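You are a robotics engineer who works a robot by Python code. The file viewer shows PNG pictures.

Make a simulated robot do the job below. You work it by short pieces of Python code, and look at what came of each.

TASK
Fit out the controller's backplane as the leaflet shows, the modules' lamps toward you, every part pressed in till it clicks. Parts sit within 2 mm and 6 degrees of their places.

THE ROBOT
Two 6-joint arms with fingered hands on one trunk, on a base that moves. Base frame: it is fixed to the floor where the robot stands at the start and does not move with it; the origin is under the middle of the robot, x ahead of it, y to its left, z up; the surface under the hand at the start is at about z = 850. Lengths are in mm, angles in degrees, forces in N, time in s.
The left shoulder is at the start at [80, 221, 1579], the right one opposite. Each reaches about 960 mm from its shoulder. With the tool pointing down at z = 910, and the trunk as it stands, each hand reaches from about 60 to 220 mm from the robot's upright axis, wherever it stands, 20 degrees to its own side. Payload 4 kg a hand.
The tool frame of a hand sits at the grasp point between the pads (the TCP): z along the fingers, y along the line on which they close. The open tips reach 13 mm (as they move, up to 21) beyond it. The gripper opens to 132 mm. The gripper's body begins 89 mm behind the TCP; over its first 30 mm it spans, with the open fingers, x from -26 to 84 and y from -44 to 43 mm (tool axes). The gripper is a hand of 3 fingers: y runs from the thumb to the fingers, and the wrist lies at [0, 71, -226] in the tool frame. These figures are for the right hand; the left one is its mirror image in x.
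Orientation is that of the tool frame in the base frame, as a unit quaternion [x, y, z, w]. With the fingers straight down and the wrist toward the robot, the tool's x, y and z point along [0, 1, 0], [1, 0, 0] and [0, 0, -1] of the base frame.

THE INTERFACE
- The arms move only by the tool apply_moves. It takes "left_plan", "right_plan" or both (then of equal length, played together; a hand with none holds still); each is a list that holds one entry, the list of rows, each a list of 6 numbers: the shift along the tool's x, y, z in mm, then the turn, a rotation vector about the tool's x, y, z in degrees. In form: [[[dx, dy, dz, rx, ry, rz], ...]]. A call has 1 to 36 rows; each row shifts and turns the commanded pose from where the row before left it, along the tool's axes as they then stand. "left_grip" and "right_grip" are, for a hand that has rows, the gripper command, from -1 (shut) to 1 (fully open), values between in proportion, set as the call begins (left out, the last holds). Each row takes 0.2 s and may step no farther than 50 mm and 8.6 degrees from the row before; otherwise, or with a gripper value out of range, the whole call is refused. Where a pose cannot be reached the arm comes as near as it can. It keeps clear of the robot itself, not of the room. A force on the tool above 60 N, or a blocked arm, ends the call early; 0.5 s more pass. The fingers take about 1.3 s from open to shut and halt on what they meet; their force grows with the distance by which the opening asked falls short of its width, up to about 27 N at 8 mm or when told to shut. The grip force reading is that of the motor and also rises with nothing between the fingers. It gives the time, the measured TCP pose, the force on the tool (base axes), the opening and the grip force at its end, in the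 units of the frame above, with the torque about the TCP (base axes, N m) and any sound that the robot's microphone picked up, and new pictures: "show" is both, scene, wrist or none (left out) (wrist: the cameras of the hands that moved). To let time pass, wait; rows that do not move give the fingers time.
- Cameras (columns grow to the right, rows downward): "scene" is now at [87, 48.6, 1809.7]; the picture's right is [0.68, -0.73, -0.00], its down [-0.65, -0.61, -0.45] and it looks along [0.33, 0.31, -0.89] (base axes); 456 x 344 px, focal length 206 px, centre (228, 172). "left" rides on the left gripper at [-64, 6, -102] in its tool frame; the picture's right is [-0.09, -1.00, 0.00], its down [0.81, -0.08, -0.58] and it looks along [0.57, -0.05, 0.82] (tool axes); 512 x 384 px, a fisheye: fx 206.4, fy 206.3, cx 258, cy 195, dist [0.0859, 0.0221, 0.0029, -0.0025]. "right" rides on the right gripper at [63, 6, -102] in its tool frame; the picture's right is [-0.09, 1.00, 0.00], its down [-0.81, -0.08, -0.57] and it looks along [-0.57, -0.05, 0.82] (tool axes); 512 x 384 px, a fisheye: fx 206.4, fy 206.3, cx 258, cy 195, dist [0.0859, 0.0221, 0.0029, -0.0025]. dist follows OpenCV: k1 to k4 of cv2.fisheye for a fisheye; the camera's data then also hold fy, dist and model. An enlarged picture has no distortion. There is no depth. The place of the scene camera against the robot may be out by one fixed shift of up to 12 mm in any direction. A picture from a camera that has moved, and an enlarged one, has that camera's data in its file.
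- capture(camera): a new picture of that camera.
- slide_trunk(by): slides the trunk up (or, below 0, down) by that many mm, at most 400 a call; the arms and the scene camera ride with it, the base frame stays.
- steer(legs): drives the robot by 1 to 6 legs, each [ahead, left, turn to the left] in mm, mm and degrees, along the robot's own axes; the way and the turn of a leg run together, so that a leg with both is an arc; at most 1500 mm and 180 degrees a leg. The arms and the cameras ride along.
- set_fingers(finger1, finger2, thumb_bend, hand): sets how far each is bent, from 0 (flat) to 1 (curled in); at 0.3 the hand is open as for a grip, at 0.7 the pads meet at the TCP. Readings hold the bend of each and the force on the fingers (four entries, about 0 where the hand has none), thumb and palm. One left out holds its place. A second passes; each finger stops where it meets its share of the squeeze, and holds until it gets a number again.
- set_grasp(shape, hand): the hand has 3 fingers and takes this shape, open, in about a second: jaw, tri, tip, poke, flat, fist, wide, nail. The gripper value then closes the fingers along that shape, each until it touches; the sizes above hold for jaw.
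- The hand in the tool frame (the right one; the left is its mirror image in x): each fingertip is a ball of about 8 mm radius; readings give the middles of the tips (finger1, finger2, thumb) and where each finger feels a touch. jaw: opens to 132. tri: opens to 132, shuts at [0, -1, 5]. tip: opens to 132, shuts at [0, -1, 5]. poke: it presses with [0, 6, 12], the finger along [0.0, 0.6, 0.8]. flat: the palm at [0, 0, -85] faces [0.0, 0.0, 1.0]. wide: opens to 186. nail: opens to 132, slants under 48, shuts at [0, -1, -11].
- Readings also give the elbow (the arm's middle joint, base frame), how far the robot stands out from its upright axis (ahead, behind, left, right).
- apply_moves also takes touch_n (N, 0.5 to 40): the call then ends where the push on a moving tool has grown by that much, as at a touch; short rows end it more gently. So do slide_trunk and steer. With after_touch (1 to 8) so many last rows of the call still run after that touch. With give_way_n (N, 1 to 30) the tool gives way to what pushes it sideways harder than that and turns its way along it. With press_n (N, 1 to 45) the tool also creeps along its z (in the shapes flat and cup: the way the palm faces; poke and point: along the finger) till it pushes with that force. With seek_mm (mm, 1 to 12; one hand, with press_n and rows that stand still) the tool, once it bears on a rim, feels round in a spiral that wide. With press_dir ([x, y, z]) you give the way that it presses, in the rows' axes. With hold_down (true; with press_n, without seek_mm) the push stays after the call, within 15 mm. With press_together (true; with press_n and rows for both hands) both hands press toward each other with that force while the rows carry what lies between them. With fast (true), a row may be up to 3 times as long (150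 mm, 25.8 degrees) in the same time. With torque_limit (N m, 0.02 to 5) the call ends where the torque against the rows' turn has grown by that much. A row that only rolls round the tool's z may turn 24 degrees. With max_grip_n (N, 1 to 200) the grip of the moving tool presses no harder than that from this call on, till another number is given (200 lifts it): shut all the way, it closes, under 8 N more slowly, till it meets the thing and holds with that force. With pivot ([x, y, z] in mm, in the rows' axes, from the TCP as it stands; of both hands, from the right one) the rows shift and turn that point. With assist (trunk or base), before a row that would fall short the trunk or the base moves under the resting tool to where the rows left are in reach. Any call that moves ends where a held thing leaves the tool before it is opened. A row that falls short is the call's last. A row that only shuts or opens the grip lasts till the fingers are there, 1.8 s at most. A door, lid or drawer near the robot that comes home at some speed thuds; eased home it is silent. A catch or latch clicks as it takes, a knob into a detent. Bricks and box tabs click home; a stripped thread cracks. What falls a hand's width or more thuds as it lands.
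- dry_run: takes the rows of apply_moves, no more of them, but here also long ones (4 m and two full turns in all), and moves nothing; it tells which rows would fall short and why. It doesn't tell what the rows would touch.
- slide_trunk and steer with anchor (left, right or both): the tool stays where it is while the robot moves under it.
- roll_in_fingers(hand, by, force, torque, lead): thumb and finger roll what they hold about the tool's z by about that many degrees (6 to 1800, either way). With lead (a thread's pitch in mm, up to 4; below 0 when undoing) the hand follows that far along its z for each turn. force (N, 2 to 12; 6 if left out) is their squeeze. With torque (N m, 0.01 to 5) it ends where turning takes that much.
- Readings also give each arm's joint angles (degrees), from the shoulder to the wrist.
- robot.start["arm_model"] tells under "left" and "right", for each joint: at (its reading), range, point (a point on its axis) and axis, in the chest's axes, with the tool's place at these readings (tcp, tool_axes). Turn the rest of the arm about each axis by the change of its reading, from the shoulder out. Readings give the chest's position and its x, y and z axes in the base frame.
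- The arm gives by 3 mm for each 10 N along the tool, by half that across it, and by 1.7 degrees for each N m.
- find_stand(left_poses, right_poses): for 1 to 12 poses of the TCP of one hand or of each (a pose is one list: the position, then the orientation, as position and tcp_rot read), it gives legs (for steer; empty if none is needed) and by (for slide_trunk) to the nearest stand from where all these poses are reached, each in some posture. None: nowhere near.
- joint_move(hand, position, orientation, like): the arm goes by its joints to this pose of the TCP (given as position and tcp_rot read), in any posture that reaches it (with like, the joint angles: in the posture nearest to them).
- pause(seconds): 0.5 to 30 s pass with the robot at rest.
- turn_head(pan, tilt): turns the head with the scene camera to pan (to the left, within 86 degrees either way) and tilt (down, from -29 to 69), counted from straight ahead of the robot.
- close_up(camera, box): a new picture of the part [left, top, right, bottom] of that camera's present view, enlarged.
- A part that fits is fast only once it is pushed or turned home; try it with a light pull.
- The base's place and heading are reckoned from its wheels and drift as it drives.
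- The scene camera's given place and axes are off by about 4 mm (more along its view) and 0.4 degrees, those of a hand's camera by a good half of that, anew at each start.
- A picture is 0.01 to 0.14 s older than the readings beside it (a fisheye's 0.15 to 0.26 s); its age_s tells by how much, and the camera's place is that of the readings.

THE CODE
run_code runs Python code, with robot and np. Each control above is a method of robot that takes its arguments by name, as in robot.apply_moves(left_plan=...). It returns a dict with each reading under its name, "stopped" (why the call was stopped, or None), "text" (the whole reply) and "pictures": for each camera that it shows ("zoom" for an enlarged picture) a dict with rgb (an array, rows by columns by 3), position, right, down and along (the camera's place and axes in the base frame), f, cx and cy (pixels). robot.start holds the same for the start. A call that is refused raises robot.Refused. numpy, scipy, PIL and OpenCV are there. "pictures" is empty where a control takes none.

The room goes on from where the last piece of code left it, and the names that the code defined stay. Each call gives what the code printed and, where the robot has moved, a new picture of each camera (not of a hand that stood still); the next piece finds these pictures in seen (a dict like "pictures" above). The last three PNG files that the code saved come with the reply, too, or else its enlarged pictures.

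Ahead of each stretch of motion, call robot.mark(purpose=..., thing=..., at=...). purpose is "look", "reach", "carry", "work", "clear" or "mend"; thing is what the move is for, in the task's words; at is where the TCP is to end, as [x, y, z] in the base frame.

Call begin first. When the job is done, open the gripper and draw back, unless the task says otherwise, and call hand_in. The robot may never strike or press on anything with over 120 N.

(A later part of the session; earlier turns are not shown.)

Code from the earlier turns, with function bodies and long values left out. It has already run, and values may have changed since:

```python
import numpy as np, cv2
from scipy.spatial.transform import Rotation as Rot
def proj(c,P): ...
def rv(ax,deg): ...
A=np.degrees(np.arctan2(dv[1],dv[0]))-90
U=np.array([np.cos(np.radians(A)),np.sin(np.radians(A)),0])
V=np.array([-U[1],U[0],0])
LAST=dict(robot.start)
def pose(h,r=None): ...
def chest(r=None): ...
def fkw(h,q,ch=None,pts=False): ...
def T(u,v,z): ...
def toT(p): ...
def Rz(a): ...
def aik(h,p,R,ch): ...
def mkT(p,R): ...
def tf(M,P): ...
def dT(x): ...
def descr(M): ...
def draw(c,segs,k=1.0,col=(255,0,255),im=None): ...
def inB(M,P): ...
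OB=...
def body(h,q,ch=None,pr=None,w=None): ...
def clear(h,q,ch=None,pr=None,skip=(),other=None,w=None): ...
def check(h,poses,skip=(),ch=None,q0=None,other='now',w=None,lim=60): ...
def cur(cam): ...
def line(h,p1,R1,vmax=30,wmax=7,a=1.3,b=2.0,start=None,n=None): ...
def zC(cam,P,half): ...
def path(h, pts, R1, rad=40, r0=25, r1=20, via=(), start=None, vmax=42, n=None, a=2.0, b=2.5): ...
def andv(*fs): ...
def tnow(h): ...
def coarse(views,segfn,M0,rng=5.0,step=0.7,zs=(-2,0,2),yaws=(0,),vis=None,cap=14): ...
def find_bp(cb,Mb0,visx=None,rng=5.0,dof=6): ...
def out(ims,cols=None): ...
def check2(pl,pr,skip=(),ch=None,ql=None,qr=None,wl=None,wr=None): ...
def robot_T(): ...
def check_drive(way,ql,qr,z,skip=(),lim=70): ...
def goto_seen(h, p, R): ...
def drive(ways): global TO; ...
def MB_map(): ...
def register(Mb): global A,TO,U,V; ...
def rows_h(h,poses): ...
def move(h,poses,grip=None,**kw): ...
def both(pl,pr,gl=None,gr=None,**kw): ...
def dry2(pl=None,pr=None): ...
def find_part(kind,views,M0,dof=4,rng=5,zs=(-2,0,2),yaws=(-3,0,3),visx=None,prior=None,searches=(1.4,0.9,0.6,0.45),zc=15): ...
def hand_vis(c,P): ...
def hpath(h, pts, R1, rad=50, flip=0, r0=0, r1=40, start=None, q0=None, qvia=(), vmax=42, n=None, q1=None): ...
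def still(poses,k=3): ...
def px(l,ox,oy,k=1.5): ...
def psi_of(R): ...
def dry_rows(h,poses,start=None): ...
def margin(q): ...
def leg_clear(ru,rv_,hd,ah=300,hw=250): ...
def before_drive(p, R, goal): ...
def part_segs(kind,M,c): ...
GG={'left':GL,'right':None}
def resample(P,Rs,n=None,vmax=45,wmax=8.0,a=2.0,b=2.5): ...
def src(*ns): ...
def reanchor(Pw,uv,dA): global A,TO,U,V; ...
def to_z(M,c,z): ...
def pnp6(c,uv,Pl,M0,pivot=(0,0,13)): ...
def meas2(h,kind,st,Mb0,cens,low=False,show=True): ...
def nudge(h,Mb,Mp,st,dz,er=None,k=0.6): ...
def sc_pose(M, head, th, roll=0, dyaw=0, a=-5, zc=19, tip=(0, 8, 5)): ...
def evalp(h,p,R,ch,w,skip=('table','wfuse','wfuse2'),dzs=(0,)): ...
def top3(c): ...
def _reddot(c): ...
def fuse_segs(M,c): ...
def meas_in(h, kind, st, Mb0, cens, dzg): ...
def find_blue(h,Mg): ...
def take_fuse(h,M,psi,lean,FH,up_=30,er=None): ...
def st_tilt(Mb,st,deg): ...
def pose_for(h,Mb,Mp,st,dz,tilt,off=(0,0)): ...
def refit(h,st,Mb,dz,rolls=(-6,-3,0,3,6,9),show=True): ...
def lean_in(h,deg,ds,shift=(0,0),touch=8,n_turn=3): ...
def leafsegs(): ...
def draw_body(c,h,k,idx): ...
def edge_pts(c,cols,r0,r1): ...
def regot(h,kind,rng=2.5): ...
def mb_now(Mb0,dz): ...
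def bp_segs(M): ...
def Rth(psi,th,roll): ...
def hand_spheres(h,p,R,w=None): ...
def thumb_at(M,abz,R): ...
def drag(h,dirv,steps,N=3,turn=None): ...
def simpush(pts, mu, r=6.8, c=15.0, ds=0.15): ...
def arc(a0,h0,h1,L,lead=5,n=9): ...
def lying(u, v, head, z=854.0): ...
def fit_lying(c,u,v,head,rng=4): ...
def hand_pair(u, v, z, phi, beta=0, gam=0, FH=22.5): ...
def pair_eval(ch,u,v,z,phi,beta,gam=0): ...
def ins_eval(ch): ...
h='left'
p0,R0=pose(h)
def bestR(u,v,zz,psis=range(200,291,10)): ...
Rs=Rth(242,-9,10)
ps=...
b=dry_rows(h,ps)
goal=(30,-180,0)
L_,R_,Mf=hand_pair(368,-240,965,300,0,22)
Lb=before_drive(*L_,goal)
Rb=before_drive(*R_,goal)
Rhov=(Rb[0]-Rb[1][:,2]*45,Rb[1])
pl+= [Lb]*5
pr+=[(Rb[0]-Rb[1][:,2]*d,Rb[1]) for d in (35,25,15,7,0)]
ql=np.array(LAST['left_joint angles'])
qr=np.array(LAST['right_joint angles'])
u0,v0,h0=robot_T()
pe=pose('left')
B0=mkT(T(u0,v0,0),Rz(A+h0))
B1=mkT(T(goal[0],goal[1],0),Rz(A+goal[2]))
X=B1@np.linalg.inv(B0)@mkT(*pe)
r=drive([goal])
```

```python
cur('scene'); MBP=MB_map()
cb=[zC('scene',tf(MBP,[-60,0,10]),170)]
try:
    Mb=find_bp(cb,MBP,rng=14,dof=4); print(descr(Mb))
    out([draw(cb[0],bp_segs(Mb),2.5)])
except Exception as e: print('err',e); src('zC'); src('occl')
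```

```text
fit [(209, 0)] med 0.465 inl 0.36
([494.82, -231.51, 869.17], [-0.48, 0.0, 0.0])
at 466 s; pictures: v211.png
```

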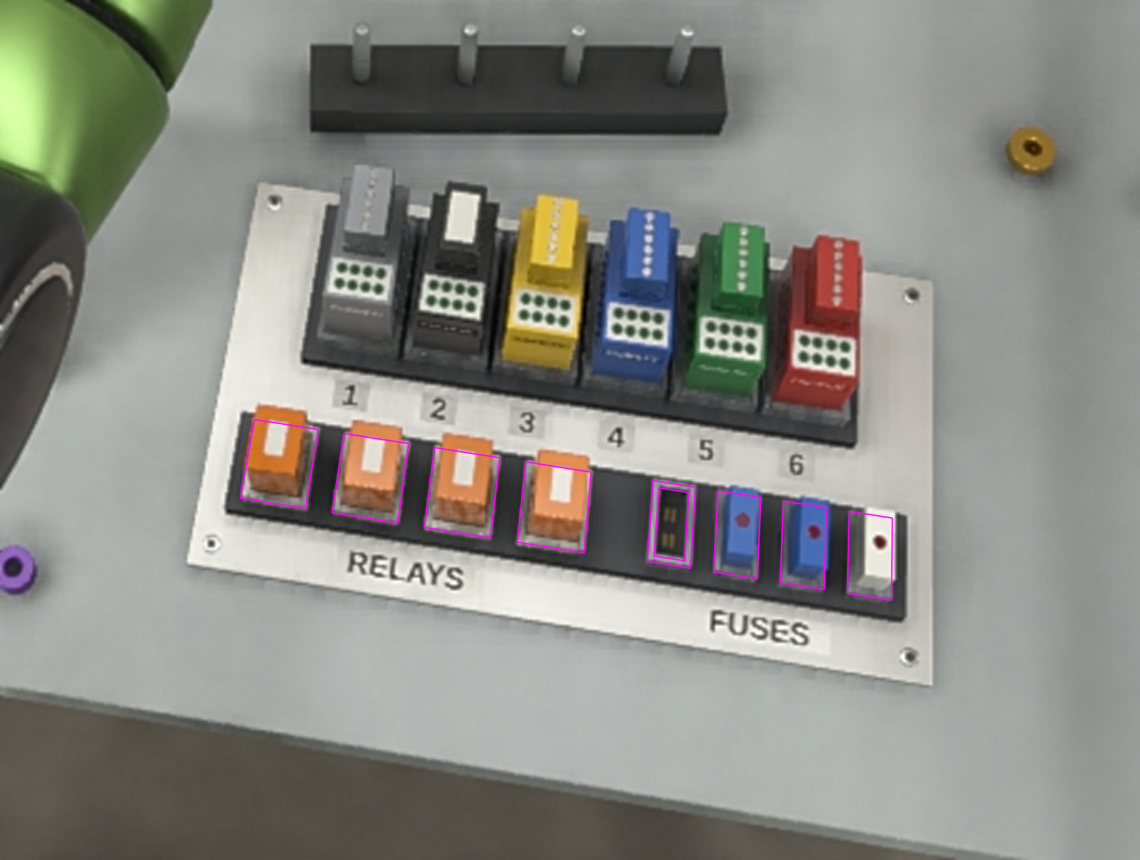

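```python
register(Mb); MBP=MB_map()
L_,R_,Mf=hand_pair(372,-242,968,300,0,22)
Rhov=(R_[0]-R_[1][:,2]*38,R_[1])
def tryL(via,n=None):
    pl=hpath('left',via+[L_[0]],L_[1],rad=80,r0=0,r1=10,n=n); return pl
for via in ([T(480,-250,1030)],[T(500,-220,1020)],[T(470,-280,1020)],[T(520,-200,1010)]):
    pl=tryL(via); print(len(pl)); check('left',pl,other=None,w=26,lim=70)
pl=line('left',*L_,vmax=40,wmax=8); check('left',pl,other=None,w=26,lim=70)
print(toT(pose('right')[0]),LAST['right_joint angles'],psi_of(pose('right')[1]))
```

```text
registered: map was off by [-6.2 -1. ] 0.02 robot [  34.8 -180.5    0.4]
18
left rows 18 bad [] end q [-15.0, -16.0, 0.0, 75.0, 81.0, -77.0, -46.0] minmargin 14.1 {'leaf': (-21, 8), 'pins': (42, 4), 'plate': (60, 17), 'mf0': (64, 8), 'm1': (67, 10), 'mf1': (62, 9), 'mf3': (68, 10), 'm2': (69, 10), 'mf2': (64, 8), 'p2': (50, 8), 'p1': (48, 9), 'p0': (49, 8), 'p4': (68, 12), 'p3': (54, 10), 'r3': (51, 17), 'r2': (55, 17), 'r1': (59, 17), 'r0': (60, 15)}
18
left rows 18 bad [] end q [-15.0, -16.0, 0.0, 75.0, 81.0, -77.0, -46.0] minmargin 14.2 {'leaf': (-34, 8), 'pins': (39, 4), 'plate': (58, 16), 'm0': (58, 10), 'mf0': (54, 9), 'm1': (57, 10), 'mf1': (55, 10), 'm3': (61, 12), 'mf3': (61, 11), 'm2': (59, 11), 'mf2': (55, 10), 'p2': (41, 10), 'p1': (41, 9), 'p0': (39, 9), 'p3': (48, 11), 'r3': (51, 17), 'r2': (55, 13), 'r1': (59, 15), 'r0': (56, 14)}
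18
left rows 18 bad [] end q [-15.0, -16.0, 0.0, 75.0, 81.0, -77.0, -46.0] minmargin 16.1 {'leaf': (-12, 8), 'pins': (38, 4), 'plate': (59, 16), 'm0': (63, 8), 'mf0': (56, 8), 'm1': (60, 10), 'mf1': (54, 9), 'm3': (63, 11), 'mf3': (59, 10), 'm2': (60, 10), 'mf2': (56, 8), 'm4': (68, 12), 'mf4': (65, 11), 'p2': (42, 8), 'p1': (39, 9), 'p0': (42, 8), 'p4': (53, 11), 'p3': (45, 10), 'r3': (51, 17), 'r2': (55, 17), 'r1': (59, 15), 'r0': (59, 15)}
18
left rows 18 bad [] end q [-15.0, -16.0, 0.0, 75.0, 81.0, -77.0, -46.0] minmargin 14.9 {'leaf': (-43, 8), 'pins': (36, 4), 'plate': (57, 16), 'm0': (47, 10), 'mf0': (44, 9), 'm1': (47, 10), 'mf1': (45, 10), 'm3': (54, 12), 'mf3': (56, 11), 'm2': (50, 11), 'mf2': (46, 10), 'p2': (31, 10), 'p1': (31, 9), 'p0': (30, 9), 'p3': (44, 11), 'r3': (51, 17), 'r2': (47, 13), 'r1': (54, 12), 'r0': (51, 14)}
left rows 17 bad [] end q [-15.0, -16.0, 0.0, 75.0, 81.0, -77.0, -46.0] minmargin 11.8 {'leaf': (-44, 7), 'pins': (19, 5), 'plate': (58, 15), 'm0': (32, 9), 'mf0': (26, 7), 'm1': (31, 10), 'mf1': (24, 9), 'm3': (49, 11), 'mf3': (56, 11), 'm2': (32, 10), 'mf2': (32, 10), 'p2': (21, 10), 'p1': (10, 9), 'p0': (13, 8), 'p3': (49, 11), 'r3': (44, 13), 'r2': (39, 12), 'r1': (40, 11), 'r0': (48, 10)}
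[ 498.5 -507.8 1088.5] [24.6, -4.9, 0.0, 121.0, 34.7, -91.0, 116.8] 224.5695044579271
at 466 s; pictures: none, as the robot has not moved
```

```python
ch=chest(); qa=min(aik('left',*pose('left'),ch)[0],key=lambda a:np.abs(a-np.array(LAST['left_joint angles'])).sum()); qb=aik('left',*L_,ch)[0][0]
def bez(x,N=26):
    t=np.linspace(0,1,N)[:,None]; o1=np.insert(x[:6],2,0); o2=np.insert(x[6:],2,0)
    c1=qa+(qb-qa)/3+o1; c2=qa+2*(qb-qa)/3+o2
    return (1-t)**3*qa+3*(1-t)**2*t*c1+3*(1-t)*t*t*c2+t**3*qb
def cost(x,verbose=False):
    Q=bez(x); F=[fkw('left',q,ch) for q in Q]
    cs=[clear('left',q,ch,None,(),None,26) for q in Q]; m={k:min(c[k] for c in cs) for k in cs[0]}
    mm=min(margin(q) for q in Q); dp=np.array([np.linalg.norm(a[0]-b[0]) for a,b in zip(F[:-1],F[1:])]); dr=np.array([np.degrees(Rot.from_matrix(a[1]@b[1].T).magnitude()) for a,b in zip(F[:-1],F[1:])])
    rows=np.maximum(dp/42,dr/8.2).sum(); cm=min(m.values())
    if verbose: print('rows',rows.round(1),'len',dp.sum().round(),'margin',round(mm),{k:round(v) for k,v in m.items() if v<60})
    return rows+dp.sum()/150+0.6*max(0,38-cm)+0.8*max(0,16-mm)
from scipy.optimize import minimize
import time; t0=time.time()
rng=np.random.default_rng(0); xb=np.zeros(12); cb_=cost(xb); sg=12
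for it in range(900):
    x=xb+rng.normal(size=12)*sg*(rng.random(12)<0.45); c_=cost(x)
    if c_<cb_: xb,cb_=x,c_
    if it%150==149: sg*=0.7
    if time.time()-t0>50: break
print(it,cb_,xb.round()); cost(xb,True)
print([toT(fkw('left',q,ch)[0]).round().astype(int).tolist() for q in bez(xb,11)])
```

```text
171 18.34340053283085 [ -5. -29.  73.  16. -34.  21.   6.  -6.  12.  12.   1.  17.]
rows 15.6 len 416.0 margin 17 {'leaf': 42, 'pins': 41, 'plate': 57, 'p2': 53, 'p1': 49, 'p0': 55, 'r3': 50, 'r2': 54, 'r1': 57, 'r0': 55}
[[706, -62, 990], [644, -118, 997], [581, -159, 1009], [528, -191, 1020], [486, -214, 1026], [457, -231, 1026], [439, -242, 1019], [426, -246, 1007], [414, -246, 990], [397, -243, 975], [372, -241, 967]]
at 466 s; pictures: none, as the robot has not moved
```

```python
def from_joints(h,Q,pe,n=None,**kw):
    F=[fkw(h,q,chest()) for q in Q]; p0,R0=pose(h); k=np.linspace(0,1,len(Q))
    e0=Rot.from_matrix(R0@F[0][1].T).as_rotvec(); e1=Rot.from_matrix(pe[1]@F[-1][1].T).as_rotvec()
    P=[f[0]+(p0-F[0][0])*(1-kk)+(pe[0]-F[-1][0])*kk for f,kk in zip(F,k)]; Rl=[Rot.from_rotvec(e0*(1-kk)+e1*kk).as_matrix()@f[1] for f,kk in zip(F,k)]
    return resample(P,Rl,n=n,**kw)
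pl=from_joints('left',bez(xb,120),L_,vmax=42,wmax=8.2); print(len(pl))
Rhov=(R_[0]-R_[1][:,2]*36,R_[1])
pr=hpath('right',[T(440,-380,1075),R_[0]-R_[1][:,2]*75+(-14*V),Rhov[0]],Rhov[1],rad=50,r0=0,r1=20,vmax=30); print(len(pr))
N=len(pl)+3; pl2=pl+[pl[-1]]*(N-len(pl)); pr2=[pose('right')]*(N-len(pr))+pr
ql,qr=check2(pl2,pr2,wl=26,wr=28); dry2(pl2,pr2)
for i in range(N-9,N):
    print(i,round(clear('left',ql[i],ch,pl2[i],(),body('right',qr[i],ch,pr2[i],28),26)['other']),end='; ')
```

```text
18
13
left rows 21 bad [] end q [-15.0, -16.0, 0.0, 75.0, 81.0, -77.0, -46.0] minmargin 17.3 {'leaf': (42, 4), 'pins': (40, 3), 'plate': (58, 16), 'p2': (53, 6), 'p1': (51, 5), 'p0': (55, 5), 'r3': (51, 17), 'r2': (55, 17), 'r1': (57, 15), 'r0': (56, 15), 'other': (22, 20)}
right rows 21 bad [] end q [-11.0, -27.0, 0.0, 123.0, 44.0, -91.0, 66.0] minmargin 4.5 {}
['every row is in reach']
12 110; 13 94; 14 83; 15 76; 16 67; 17 56; 18 43; 19 28; 20 22;
at 466 s; pictures: scene
```

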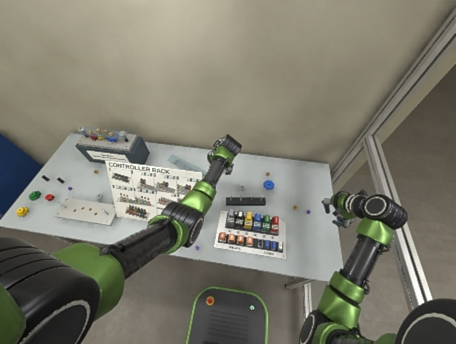

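```python
robot.mark(purpose='carry',thing='white fuse: turn it upright and pass it to the right hand',at=[float(x) for x in L_[0].round(0)])
r=both(pl2+[pl2[-1]],pr2+[pr2[-1]]); print(r['left_fingertips'],r['left_finger forces'],r['right_fingertips'])
cl=cur('left'); cr=cur('right'); Mf0=tnow('left')@GG['left']
zr=zC('right',tf(Mf0,[0,0,13]),34); zl=zC('left',tf(Mf0,[0,0,22]),45)
out([draw(zr,part_segs('fuse',Mf0,zr),1.7),draw(zl,part_segs('fuse',Mf0,zl),1.7)])
```

```text
left t=471.2 stop=None uvz=[371.6, -240.6, 969.0] F=[0.7, 0.2, 0.6] w=23.5 q=[-16, -16, 0, 75, 82, -77, -46] chest=1572.6 err=[-0.4, 1.4, 1.0]
right t=471.2 stop=None uvz=[359.4, -256.7, 1013.4] F=[0.1, -0.2, 0.3] w=24.9 q=[-10, -27, 0, 124, 44, -91, 66] chest=1572.6 err=[0.2, 0.2, -0.5]
[[-11.5, 19.0, 4.5], [11.8, 18.9, 5.1], [0.2, -21.5, 3.4]] [6.0, 5.4, 0.1, 0.1, 11.5, 0.1] [[11.8, 21.3, 6.2], [-12.7, 19.7, 5.7], [0.4, -20.5, 4.2]]
at 471 s; pictures: scene, right, left, v212.png
```

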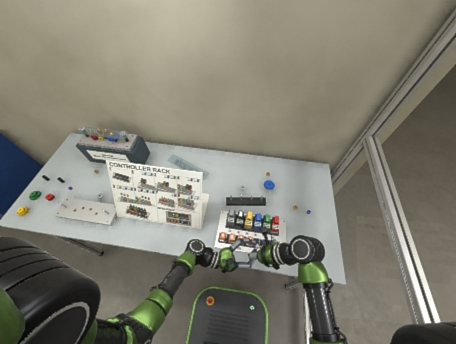

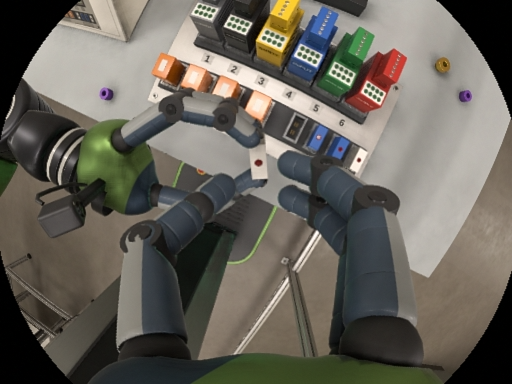

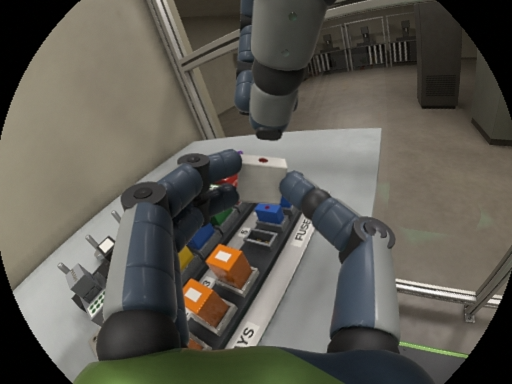

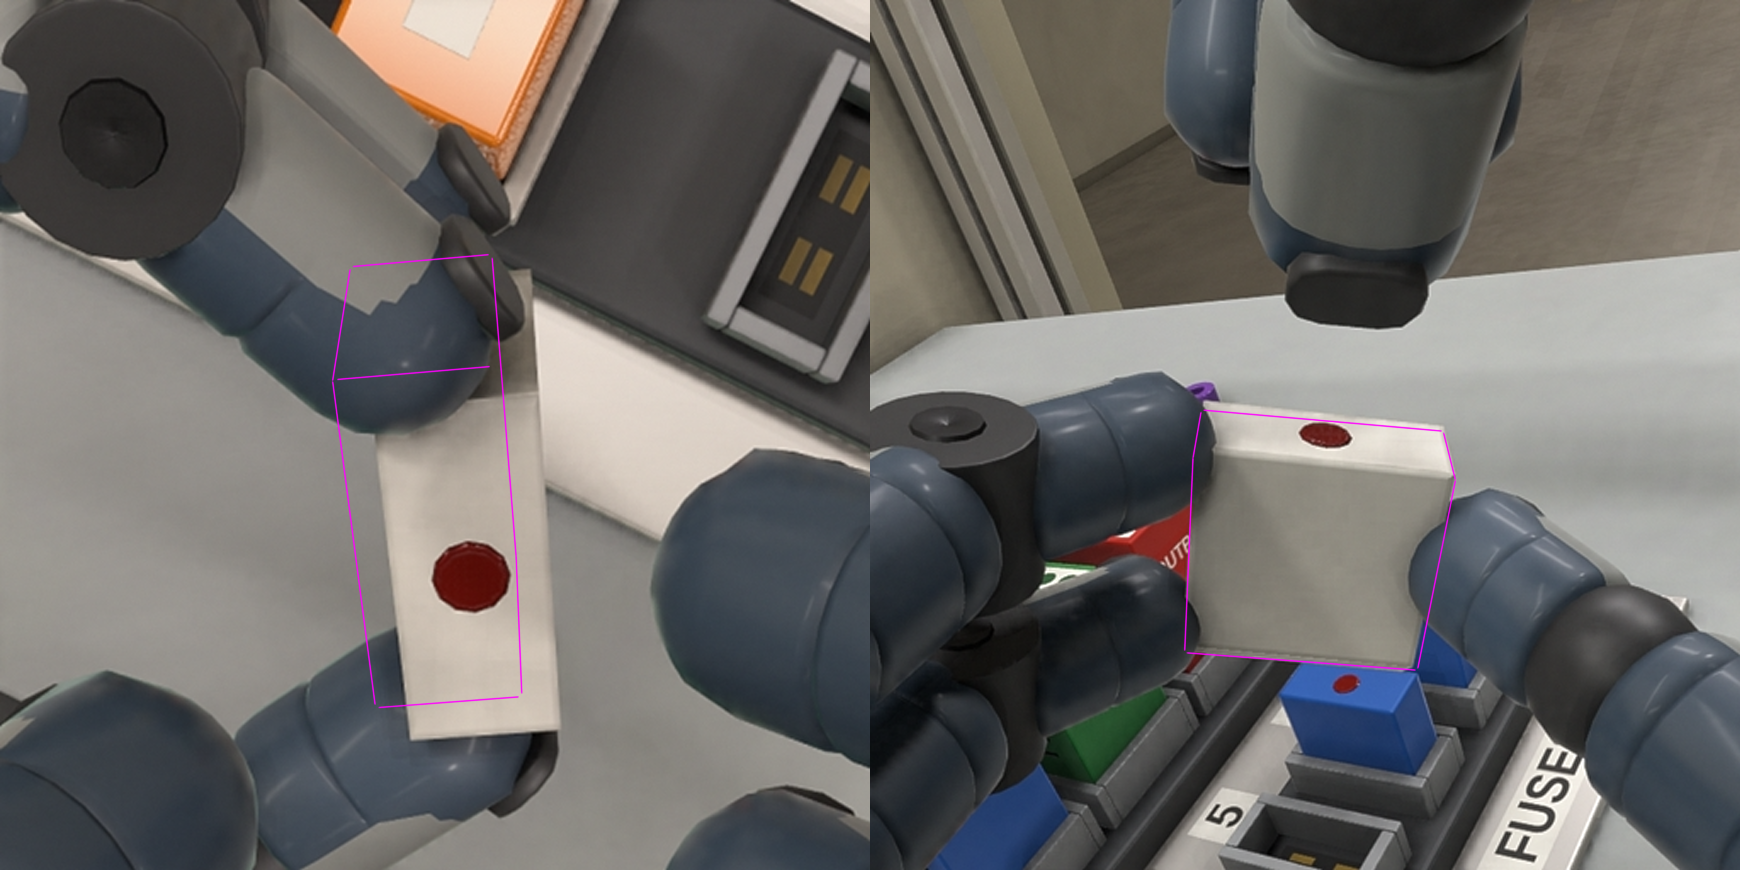

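```python
from scipy.optimize import least_squares
def fit_pts(c,M0,P,uv,sr=1.5,st_=2.0,sp=0.7):
    def f(x):
        M=M0@dT(np.r_[0,0,13,0,0,0])@dT(x)@dT(np.r_[0,0,-13,0,0,0])
        return np.r_[((proj(c,tf(M,P))-uv)/sp).ravel(),x[:3]/st_,x[3:]/sr]
    s=least_squares(f,np.zeros(6)); print('x',s.x.round(2),'res',(s.fun[:-6]*sp).round(1))
    return M0@dT(np.r_[0,0,13,0,0,0])@dT(s.x)@dT(np.r_[0,0,-13,0,0,0])
cor=np.array([[a*13.85,b*5.85,zz] for a in (-1,1) for b in (-1,1) for zz in (0.9,25.85)])
print([(c_.tolist(),(proj(zr,tf(Mf0,c_[None]))[0]*1.7).round().tolist()) for c_ in cor])
print([(c_.tolist(),(proj(zl,tf(Mf0,c_[None]))[0]*1.7+[870,0]).round().tolist()) for c_ in cor])
```

```text
[([-13.85, -5.85, 0.9], [350.0, 270.0]), ([-13.85, -5.85, 25.85], [333.0, 379.0]), ([-13.85, 5.85, 0.9], [489.0, 258.0]), ([-13.85, 5.85, 25.85], [492.0, 366.0]), ([13.85, -5.85, 0.9], [387.0, 569.0]), ([13.85, -5.85, 25.85], [376.0, 706.0]), ([13.85, 5.85, 0.9], [514.0, 559.0]), ([13.85, 5.85, 25.85], [519.0, 695.0])]
[([-13.85, -5.85, 0.9], [1185.0, 646.0]), ([-13.85, -5.85, 25.85], [1194.0, 457.0]), ([-13.85, 5.85, 0.9], [1193.0, 591.0]), ([-13.85, 5.85, 25.85], [1202.0, 410.0]), ([13.85, -5.85, 0.9], [1417.0, 664.0]), ([13.85, -5.85, 25.85], [1454.0, 479.0]), ([13.85, 5.85, 0.9], [1408.0, 608.0]), ([13.85, 5.85, 25.85], [1442.0, 431.0])]
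at 471 s; pictures: none, as the robot has not moved
```

```python
P=np.array([[13.9,-5.9,25.8],[13.9,5.9,25.8],[-13.9,5.9,25.8],[-13.9,5.9,0.9],[0,0,26.3]])
uv=px([[410,740],[560,730],[540,393],[530,269],[471,577]],0,0,1.7)
Mf1=fit_pts(zr,Mf0,P,uv,sr=2.5,st_=3)
Mf2=find_part('fuse',zr,Mf1,dof=6,rng=0,searches=(0.6,0.4),zc=20,visx=lambda c,P:(inB(Mf1,P)[:,1]>4)|(inB(Mf1,P)[:,0]>-9))
for M in (Mf1,Mf2):
    G_=np.linalg.inv(tnow('right'))@M; print('right tips in fuse',inB(G_,np.array(LAST['right_fingertips'],float)).round(1).tolist(), Rot.from_matrix(np.linalg.inv(Mf0)[:3,:3]@M[:3,:3]).as_rotvec(degrees=True).round(1))
# left camera: fuse from its corners
Pl=np.array([[13.9,-5.9,25.8],[13.9,5.9,25.8],[-13.9,5.9,25.8],[13.9,-5.9,0.9],[0,0,26.3]])
uvl=px([[1455,478],[1443,425],[1204,402],[1421,665],[1325,435]],870,0,1.7)
Ml=fit_pts(zl,Mf0,Pl,uvl,sr=2,st_=1.0); GL=np.linalg.inv(tnow('left'))@Ml
print('left tips in fuse',inB(GL,np.array(LAST['left_fingertips'],float)).round(1).tolist())
tr=tf(tnow('right'),np.array(LAST['right_fingertips'],float)); tr2=tf(Ml,inB(Mf1,tr))
print((proj(zl,tr2)*1.7+[870,0]).round())
im=draw(zr,part_segs('fuse',Mf1,zr),1.7); out([im,draw(zl,part_segs('fuse',Ml,zl),1.7)])
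```

```text
x [-0.9  3.1  7.1 -0.1  1.4 -0.5] res [-0.1 -0.4 -0.1 -0.5 -0.  -0.5  0.1  0.2  0.1  1.1]
fit [(131, 1)] med 0.009 inl 0.99
right tips in fuse [[-12.7, 20.2, 50.3], [11.8, 18.9, 51.5], [-0.9, -21.5, 52.8]] [-0.1  1.4 -0.5]
right tips in fuse [[-12.7, 20.4, 52.6], [11.8, 19.1, 53.0], [-0.9, -21.2, 54.9]] [ 0.1 -0.5 -0.3]
x [ 0.  -0.8  1.1  0.6 -0.4 -1.8] res [ 0.2 -0.9  2.   1.3 -0.8  1.2 -1.1 -1.4 -0.2 -0.1]
left tips in fuse [[-18.9, -1.6, 24.0], [-19.0, -1.3, 0.7], [21.5, -1.6, 12.1]]
[[1234.  146.]
 [1457.  159.]
 [1345.  248.]]
at 471 s; pictures: v213.png
```

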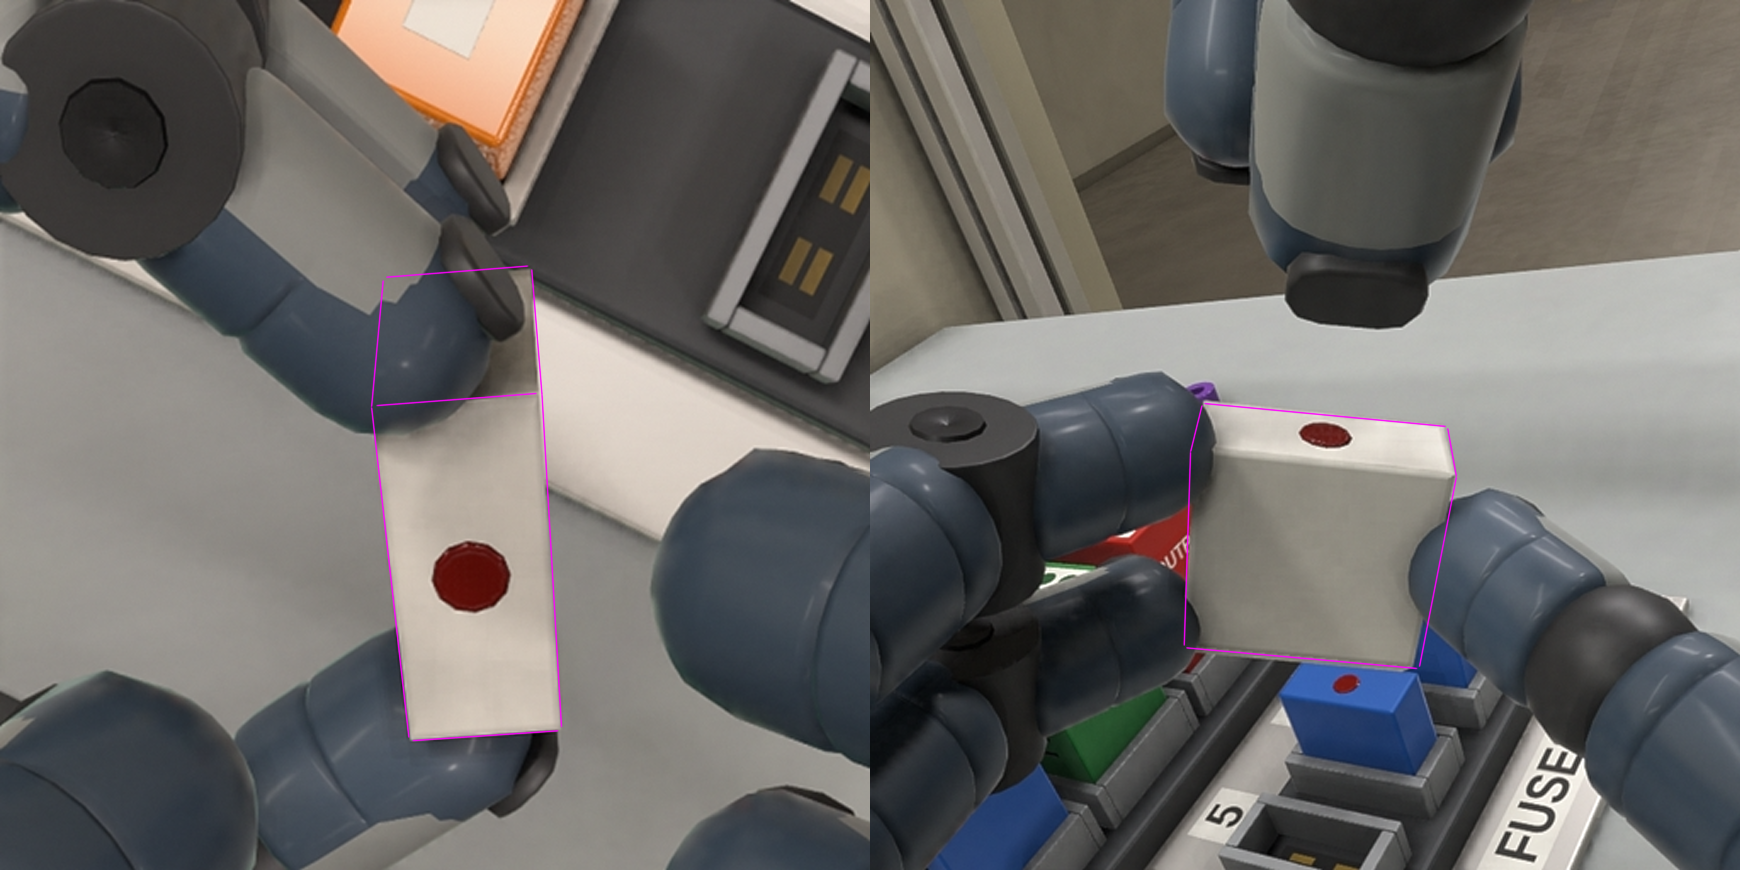

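```python
h='right'; cur(h); Mf=Mf2.copy()
def grip_on(Mf,lean,FH):
    Rf=Mf[:3,:3]; y=Rf[:,1]; zt_=-Rf[:,2]; R=np.c_[np.cross(y,zt_),y,zt_]
    R=rv(Rf[:,0],lean)@R
    return tf(Mf,[0,0,FH])-R@np.array([0,-0.3,4.8]),R
pg,Rg=grip_on(Mf,9,22.5); print('wrist in fuse',inB(Mf,(pg+Rg@[0,0,-100.])[None]).round(1),'tips',inB(Mf,tf(mkT(pg,Rg),np.array([[12,12.5,5.3],[-12,12.5,5.3],[0,-13,4.2]]))).round(1).tolist())
pa,Ra=goto_seen(h,pg,Rg); zf=Mf[:3,2]
ps=still(line(h,pa+zf*3.5,Ra,vmax=9,wmax=3),1)
Q=check(h,ps,w=25); print(dry_rows(h,ps))
SL=body('left',LAST['left_joint angles'],ch,pose('left'),26); SR=body('right',Q[-1],ch,(pa,Ra),25)
d=np.linalg.norm(SL[:,None,:3]-SR[None,:,:3],axis=2)-SL[:,None,3]-SR[None,:,3]
for k in np.argsort(d.ravel())[:8]:
    i,j=np.unravel_index(k,d.shape); print(round(d[i,j]),'L',inB(mkT(*pose('left')),SL[i:i+1,:3])[0].round(),SL[i,3],'R',inB(mkT(pa,Ra),SR[j:j+1,:3])[0].round(),SR[j,3])
```

```text
wrist in fuse [[  0.  -16.1 126.1]] tips [[-12.0, 12.7, 24.0], [12.0, 12.7, 24.0], [0.0, -12.6, 21.1]]
right rows 6 bad [] end q [-21.0, -27.0, 0.0, 120.0, 34.0, -79.0, 74.0] minmargin 24.2 {'other': (0, 4)}
([], '')
0 L [-7. -0.  6.] 6.5 R [  0. -20.   6.] 8.5
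2 L [-7. -9.  6.] 6.5 R [  0. -20.   6.] 8.5
2 L [-7. -0.  8.] 6.5 R [  0. -20.   6.] 8.5
2 L [ 1. -0.  6.] 6.5 R [  0. -20.   6.] 8.5
4 L [-7.  9.  5.] 6.5 R [  0. -20.   6.] 8.5
4 L [-7. -9.  8.] 6.5 R [  0. -20.   6.] 8.5
4 L [ 1. -9.  6.] 6.5 R [  0. -20.   6.] 8.5
4 L [ 1. -0.  8.] 6.5 R [  0. -20.   6.] 8.5
at 471 s; pictures: scene
```

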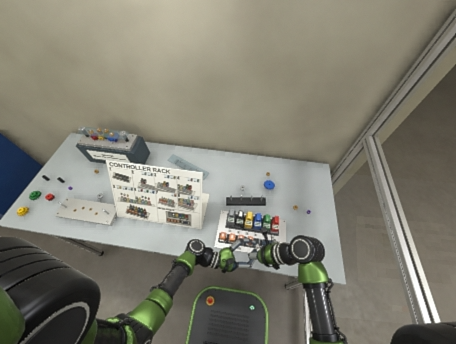

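```python
robot.mark(purpose='reach',thing='white fuse in the left hand',at=[float(x) for x in pa.round(0)])
r=move(h,ps,touch_n=2.5); print(r['left_finger forces'],r['right_finger forces'],r['left_force'])
cl=cur('left'); cr=cur('right')
zr=zC('right',tf(Mf,[0,0,15]),28); Ml=tnow('left')@GL; zl=zC('left',tf(Ml,[0,0,16]),32)
out([draw(zr,part_segs('fuse',Mf,zr),1.7),draw(zl,part_segs('fuse',Ml,zl),1.7)])
```

```text
right t=472.9 stop=None uvz=[368.6, -251.0, 986.3] F=[1.0, -0.5, -0.6] w=24.9 q=[-21, -27, 0, 121, 34, -78, 74] chest=1572.6 err=[0.6, 1.3, -0.7]
[6.0, 5.5, 0.0, 0.0, 11.4, 0.0] [0.1, 0.0, 0.1, 0.0, 0.1, 0.1] [0.1, 1.0, -0.1]
at 473 s; pictures: scene, right, v214.png
```

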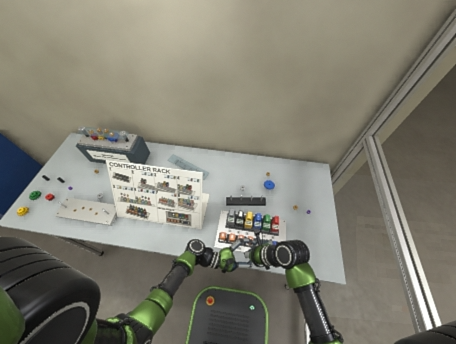

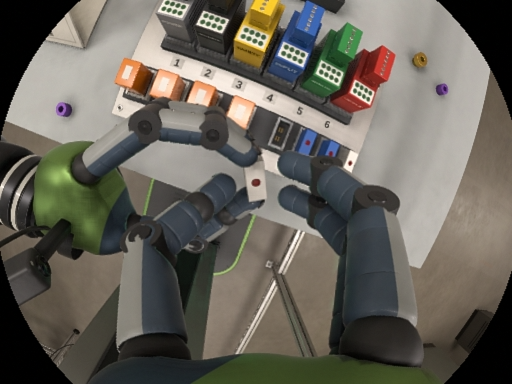

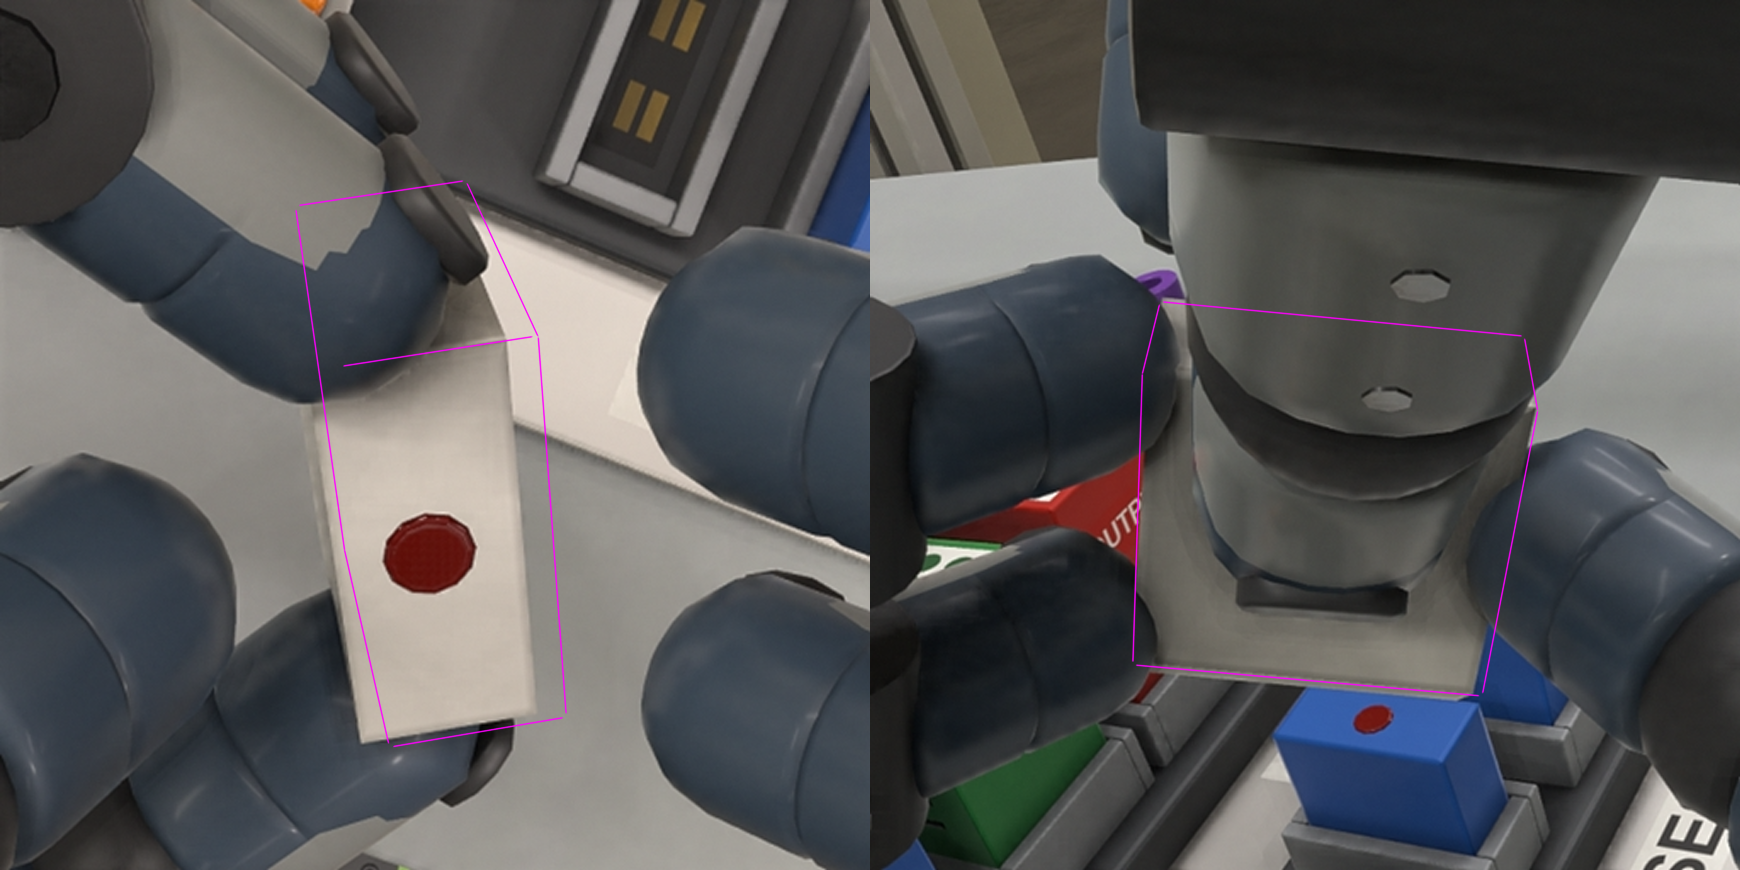

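```python
P=np.array([[13.9,-5.9,25.8],[13.9,5.9,25.8],[-13.9,5.9,25.8],[0,0,26.3]])
uv=px([[362,743],[536,714],[505,340],[430,553]],0,0,1.7)
Mf1=fit_pts(zr,Mf,P,uv,sr=1.0,st_=3)
Mf2=find_part('fuse',zr,Mf1,dof=6,rng=0,searches=(0.6,0.4),zc=20,visx=lambda c,P:((inB(Mf1,P)[:,1]>4)&(inB(Mf1,P)[:,2]>14))|((inB(Mf1,P)[:,0]>-9)&(inB(Mf1,P)[:,2]>14)))
for M in (Mf1,Mf2):
    G_=np.linalg.inv(tnow('right'))@M; print('right tips in fuse',inB(G_,np.array(LAST['right_fingertips'],float)).round(1).tolist(), Rot.from_matrix(np.linalg.inv(Mf)[:3,:3]@M[:3,:3]).as_rotvec(degrees=True).round(1))
    tr2=tf(Ml,inB(G_,np.array(LAST['right_fingertips'],float))); dn=-Ml[:3,2]
    print((proj(zl,tr2)*1.7+[870,0]).round().tolist(), 'dist',np.linalg.norm(tr2[2]-zl['position']).round(1), zl['f'])
out([draw(zr,part_segs('fuse',Mf2,zr),1.7)])
```

```text
x [ 0.9 -1.5 -2.   0.5 -0.1 -0.2] res [ 0.3 -0.7 -0.6  0.  -0.1 -1.   0.4  1.6]
fit [(100, 1)] med 0.012 inl 1.0
right tips in fuse [[-13.4, 21.7, 29.8], [11.1, 20.2, 30.0], [-1.9, -19.9, 25.6]] [ 0.5 -0.1 -0.2]
[[1187.0, 177.0], [1483.0, 211.0], [1306.0, 494.0]] dist 102.3 947.2
right tips in fuse [[-13.6, 21.8, 30.2], [11.0, 20.2, 30.1], [-2.1, -19.9, 26.3]] [ 1.1 -0.7 -0.2]
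[[1186.0, 173.0], [1482.0, 209.0], [1305.0, 485.0]] dist 101.9 947.2
at 473 s; pictures: v215.png
```

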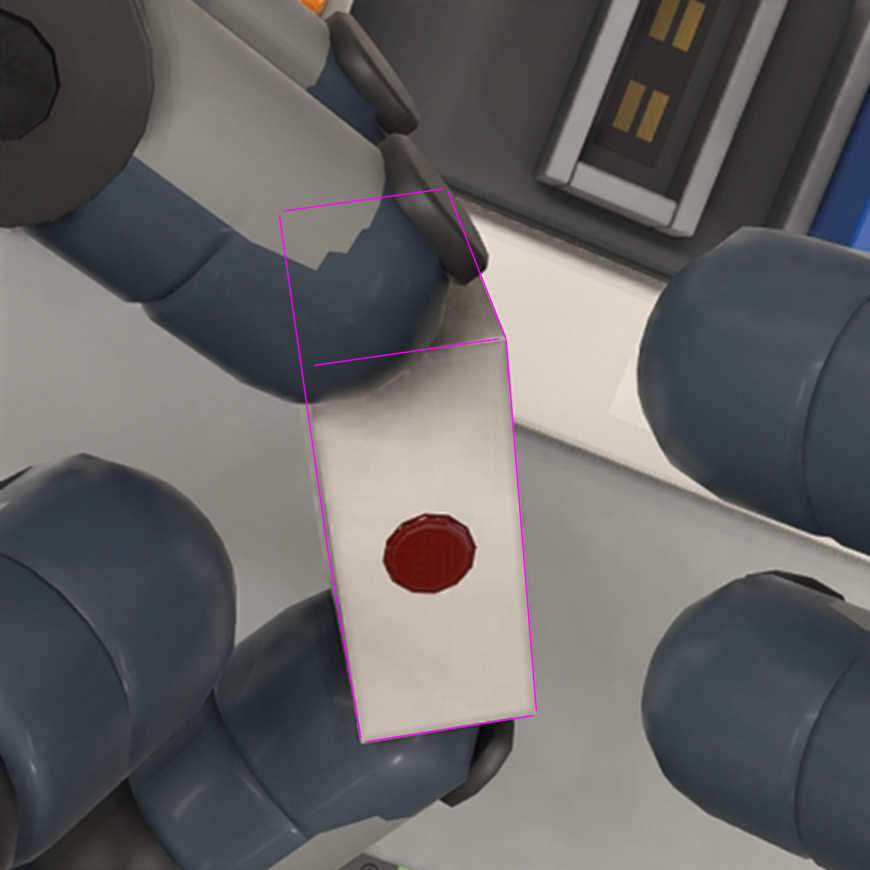

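```python
Mf=Mf1.copy(); p0,R0=pose(h); d=Mf[:3,:3]@np.array([1.2,-0.5,-5.4])
ps=[(p0+d*0.6,R0),(p0+d,R0),(p0+d,R0)]; b=dry_rows(h,ps); assert not b[0]
r=move(h,ps,touch_n=2.5); assert not r['stopped']
cur('right'); zr=zC('right',tf(Mf,[0,0,15]),28)
vx=lambda c,P:((inB(Mf,P)[:,1]>4)&(inB(Mf,P)[:,2]>14))|((inB(Mf,P)[:,0]>-9)&(inB(Mf,P)[:,2]>14))
M1=coarse([zr],lambda M,c_:part_segs('fuse',M,c_),Mf,rng=2.4,step=0.4,zs=(-1,0,1),vis=andv(hand_vis,vx))
Mf2=find_part('fuse',zr,M1,dof=6,rng=0,searches=(0.8,0.6,0.4),zc=20,visx=vx)
G_=np.linalg.inv(tnow('right'))@Mf2; print('right tips in fuse',inB(G_,np.array(LAST['right_fingertips'],float)).round(1).tolist())
cur('left'); Ml=tnow('left')@GL; zl=zC('left',tf(Ml,[0,0,16]),32); print((proj(zl,tf(Ml,inB(G_,np.array(LAST['right_fingertips'],float))))*1.7+[870,0]).round().tolist())
out([draw(zr,part_segs('fuse',Mf2,zr),1.7),draw(zl,part_segs('fuse',Ml,zl),1.7)])
```

```text
right t=473.9 stop=None uvz=[368.5, -250.6, 981.8] F=[0.0, -0.2, 0.1] w=24.9 q=[-21, -27, 0, 120, 34, -78, 73] chest=1572.6 err=[-0.7, -0.5, 1.0]
fit [(102, 1)] med 0.018 inl 1.0
right tips in fuse [[-13.6, 21.4, 24.3], [10.9, 19.8, 24.2], [-2.2, -20.3, 20.5]]
[[1182.0, 242.0], [1471.0, 279.0], [1295.0, 564.0]]
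at 474 s; pictures: scene, right, v216.png
```

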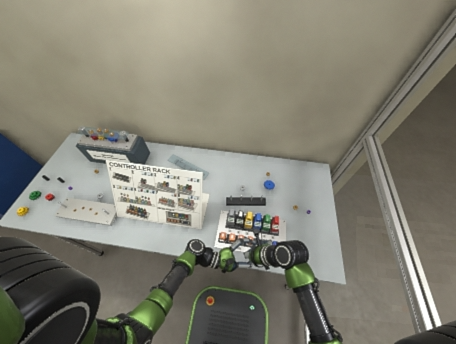

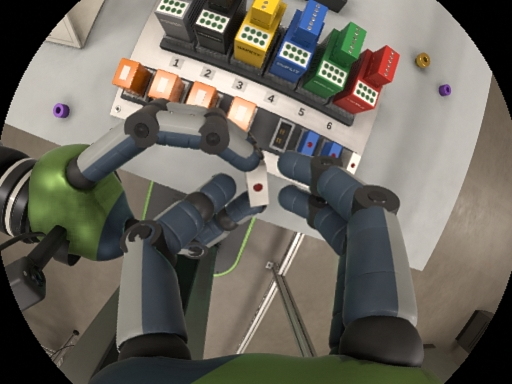

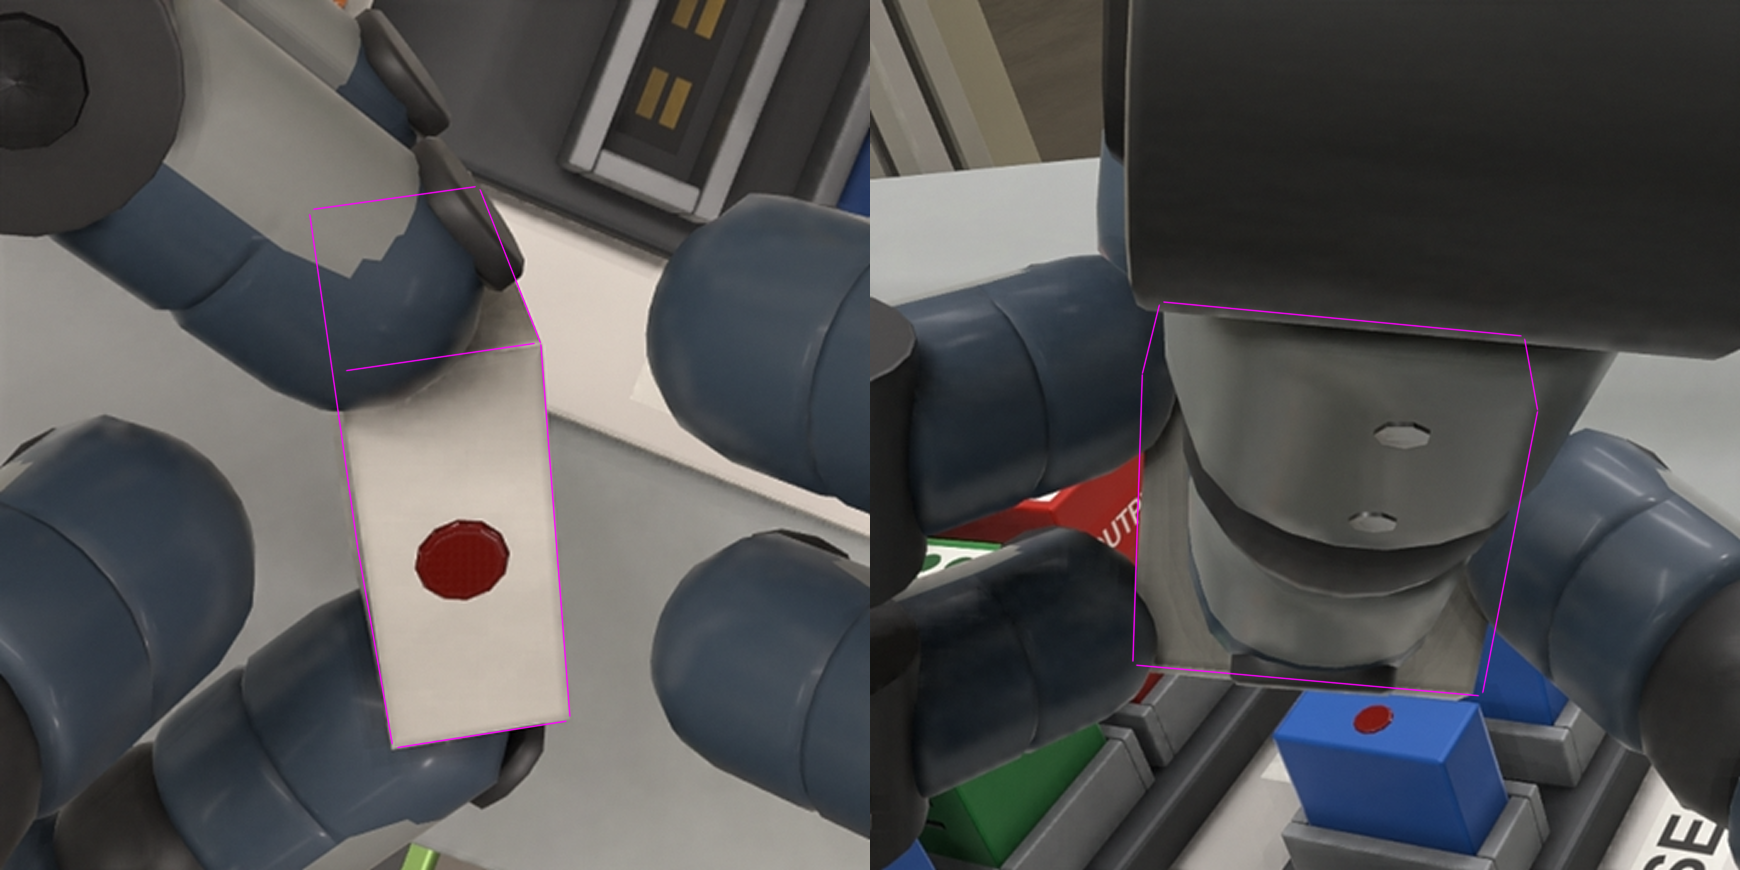

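```python
Mf=Mf2.copy(); p0,R0=pose(h); d=Mf[:3,:3]@np.array([2.0,0,0])
ps=[(p0+d,R0),(p0+d,R0)]
r=move(h,ps)
cur('right'); zr=zC('right',tf(Mf,[0,0,15]),28)
M1=coarse([zr],lambda M,c_:part_segs('fuse',M,c_),Mf,rng=2.4,step=0.4,zs=(-1,0,1),vis=andv(hand_vis,vx))
Mf2=find_part('fuse',zr,M1,dof=6,rng=0,searches=(0.8,0.6,0.4),zc=20,visx=vx)
G_=np.linalg.inv(tnow('right'))@Mf2; print('right tips in fuse',inB(G_,np.array(LAST['right_fingertips'],float)).round(1).tolist())
out([draw(zr,part_segs('fuse',Mf2,zr),1.7)])
```

```text
right t=474.4 stop=None uvz=[368.5, -252.4, 982.1] F=[0.9, -0.1, 0.2] w=24.9 q=[-21, -28, 0, 120, 34, -78, 73] chest=1572.6 err=[1.6, -0.8, 1.0]
fit [(105, 1)] med 0.018 inl 1.0
right tips in fuse [[-12.4, 20.6, 23.1], [12.1, 19.1, 23.0], [-0.9, -21.0, 19.7]]
at 474 s; pictures: scene, v217.png
```

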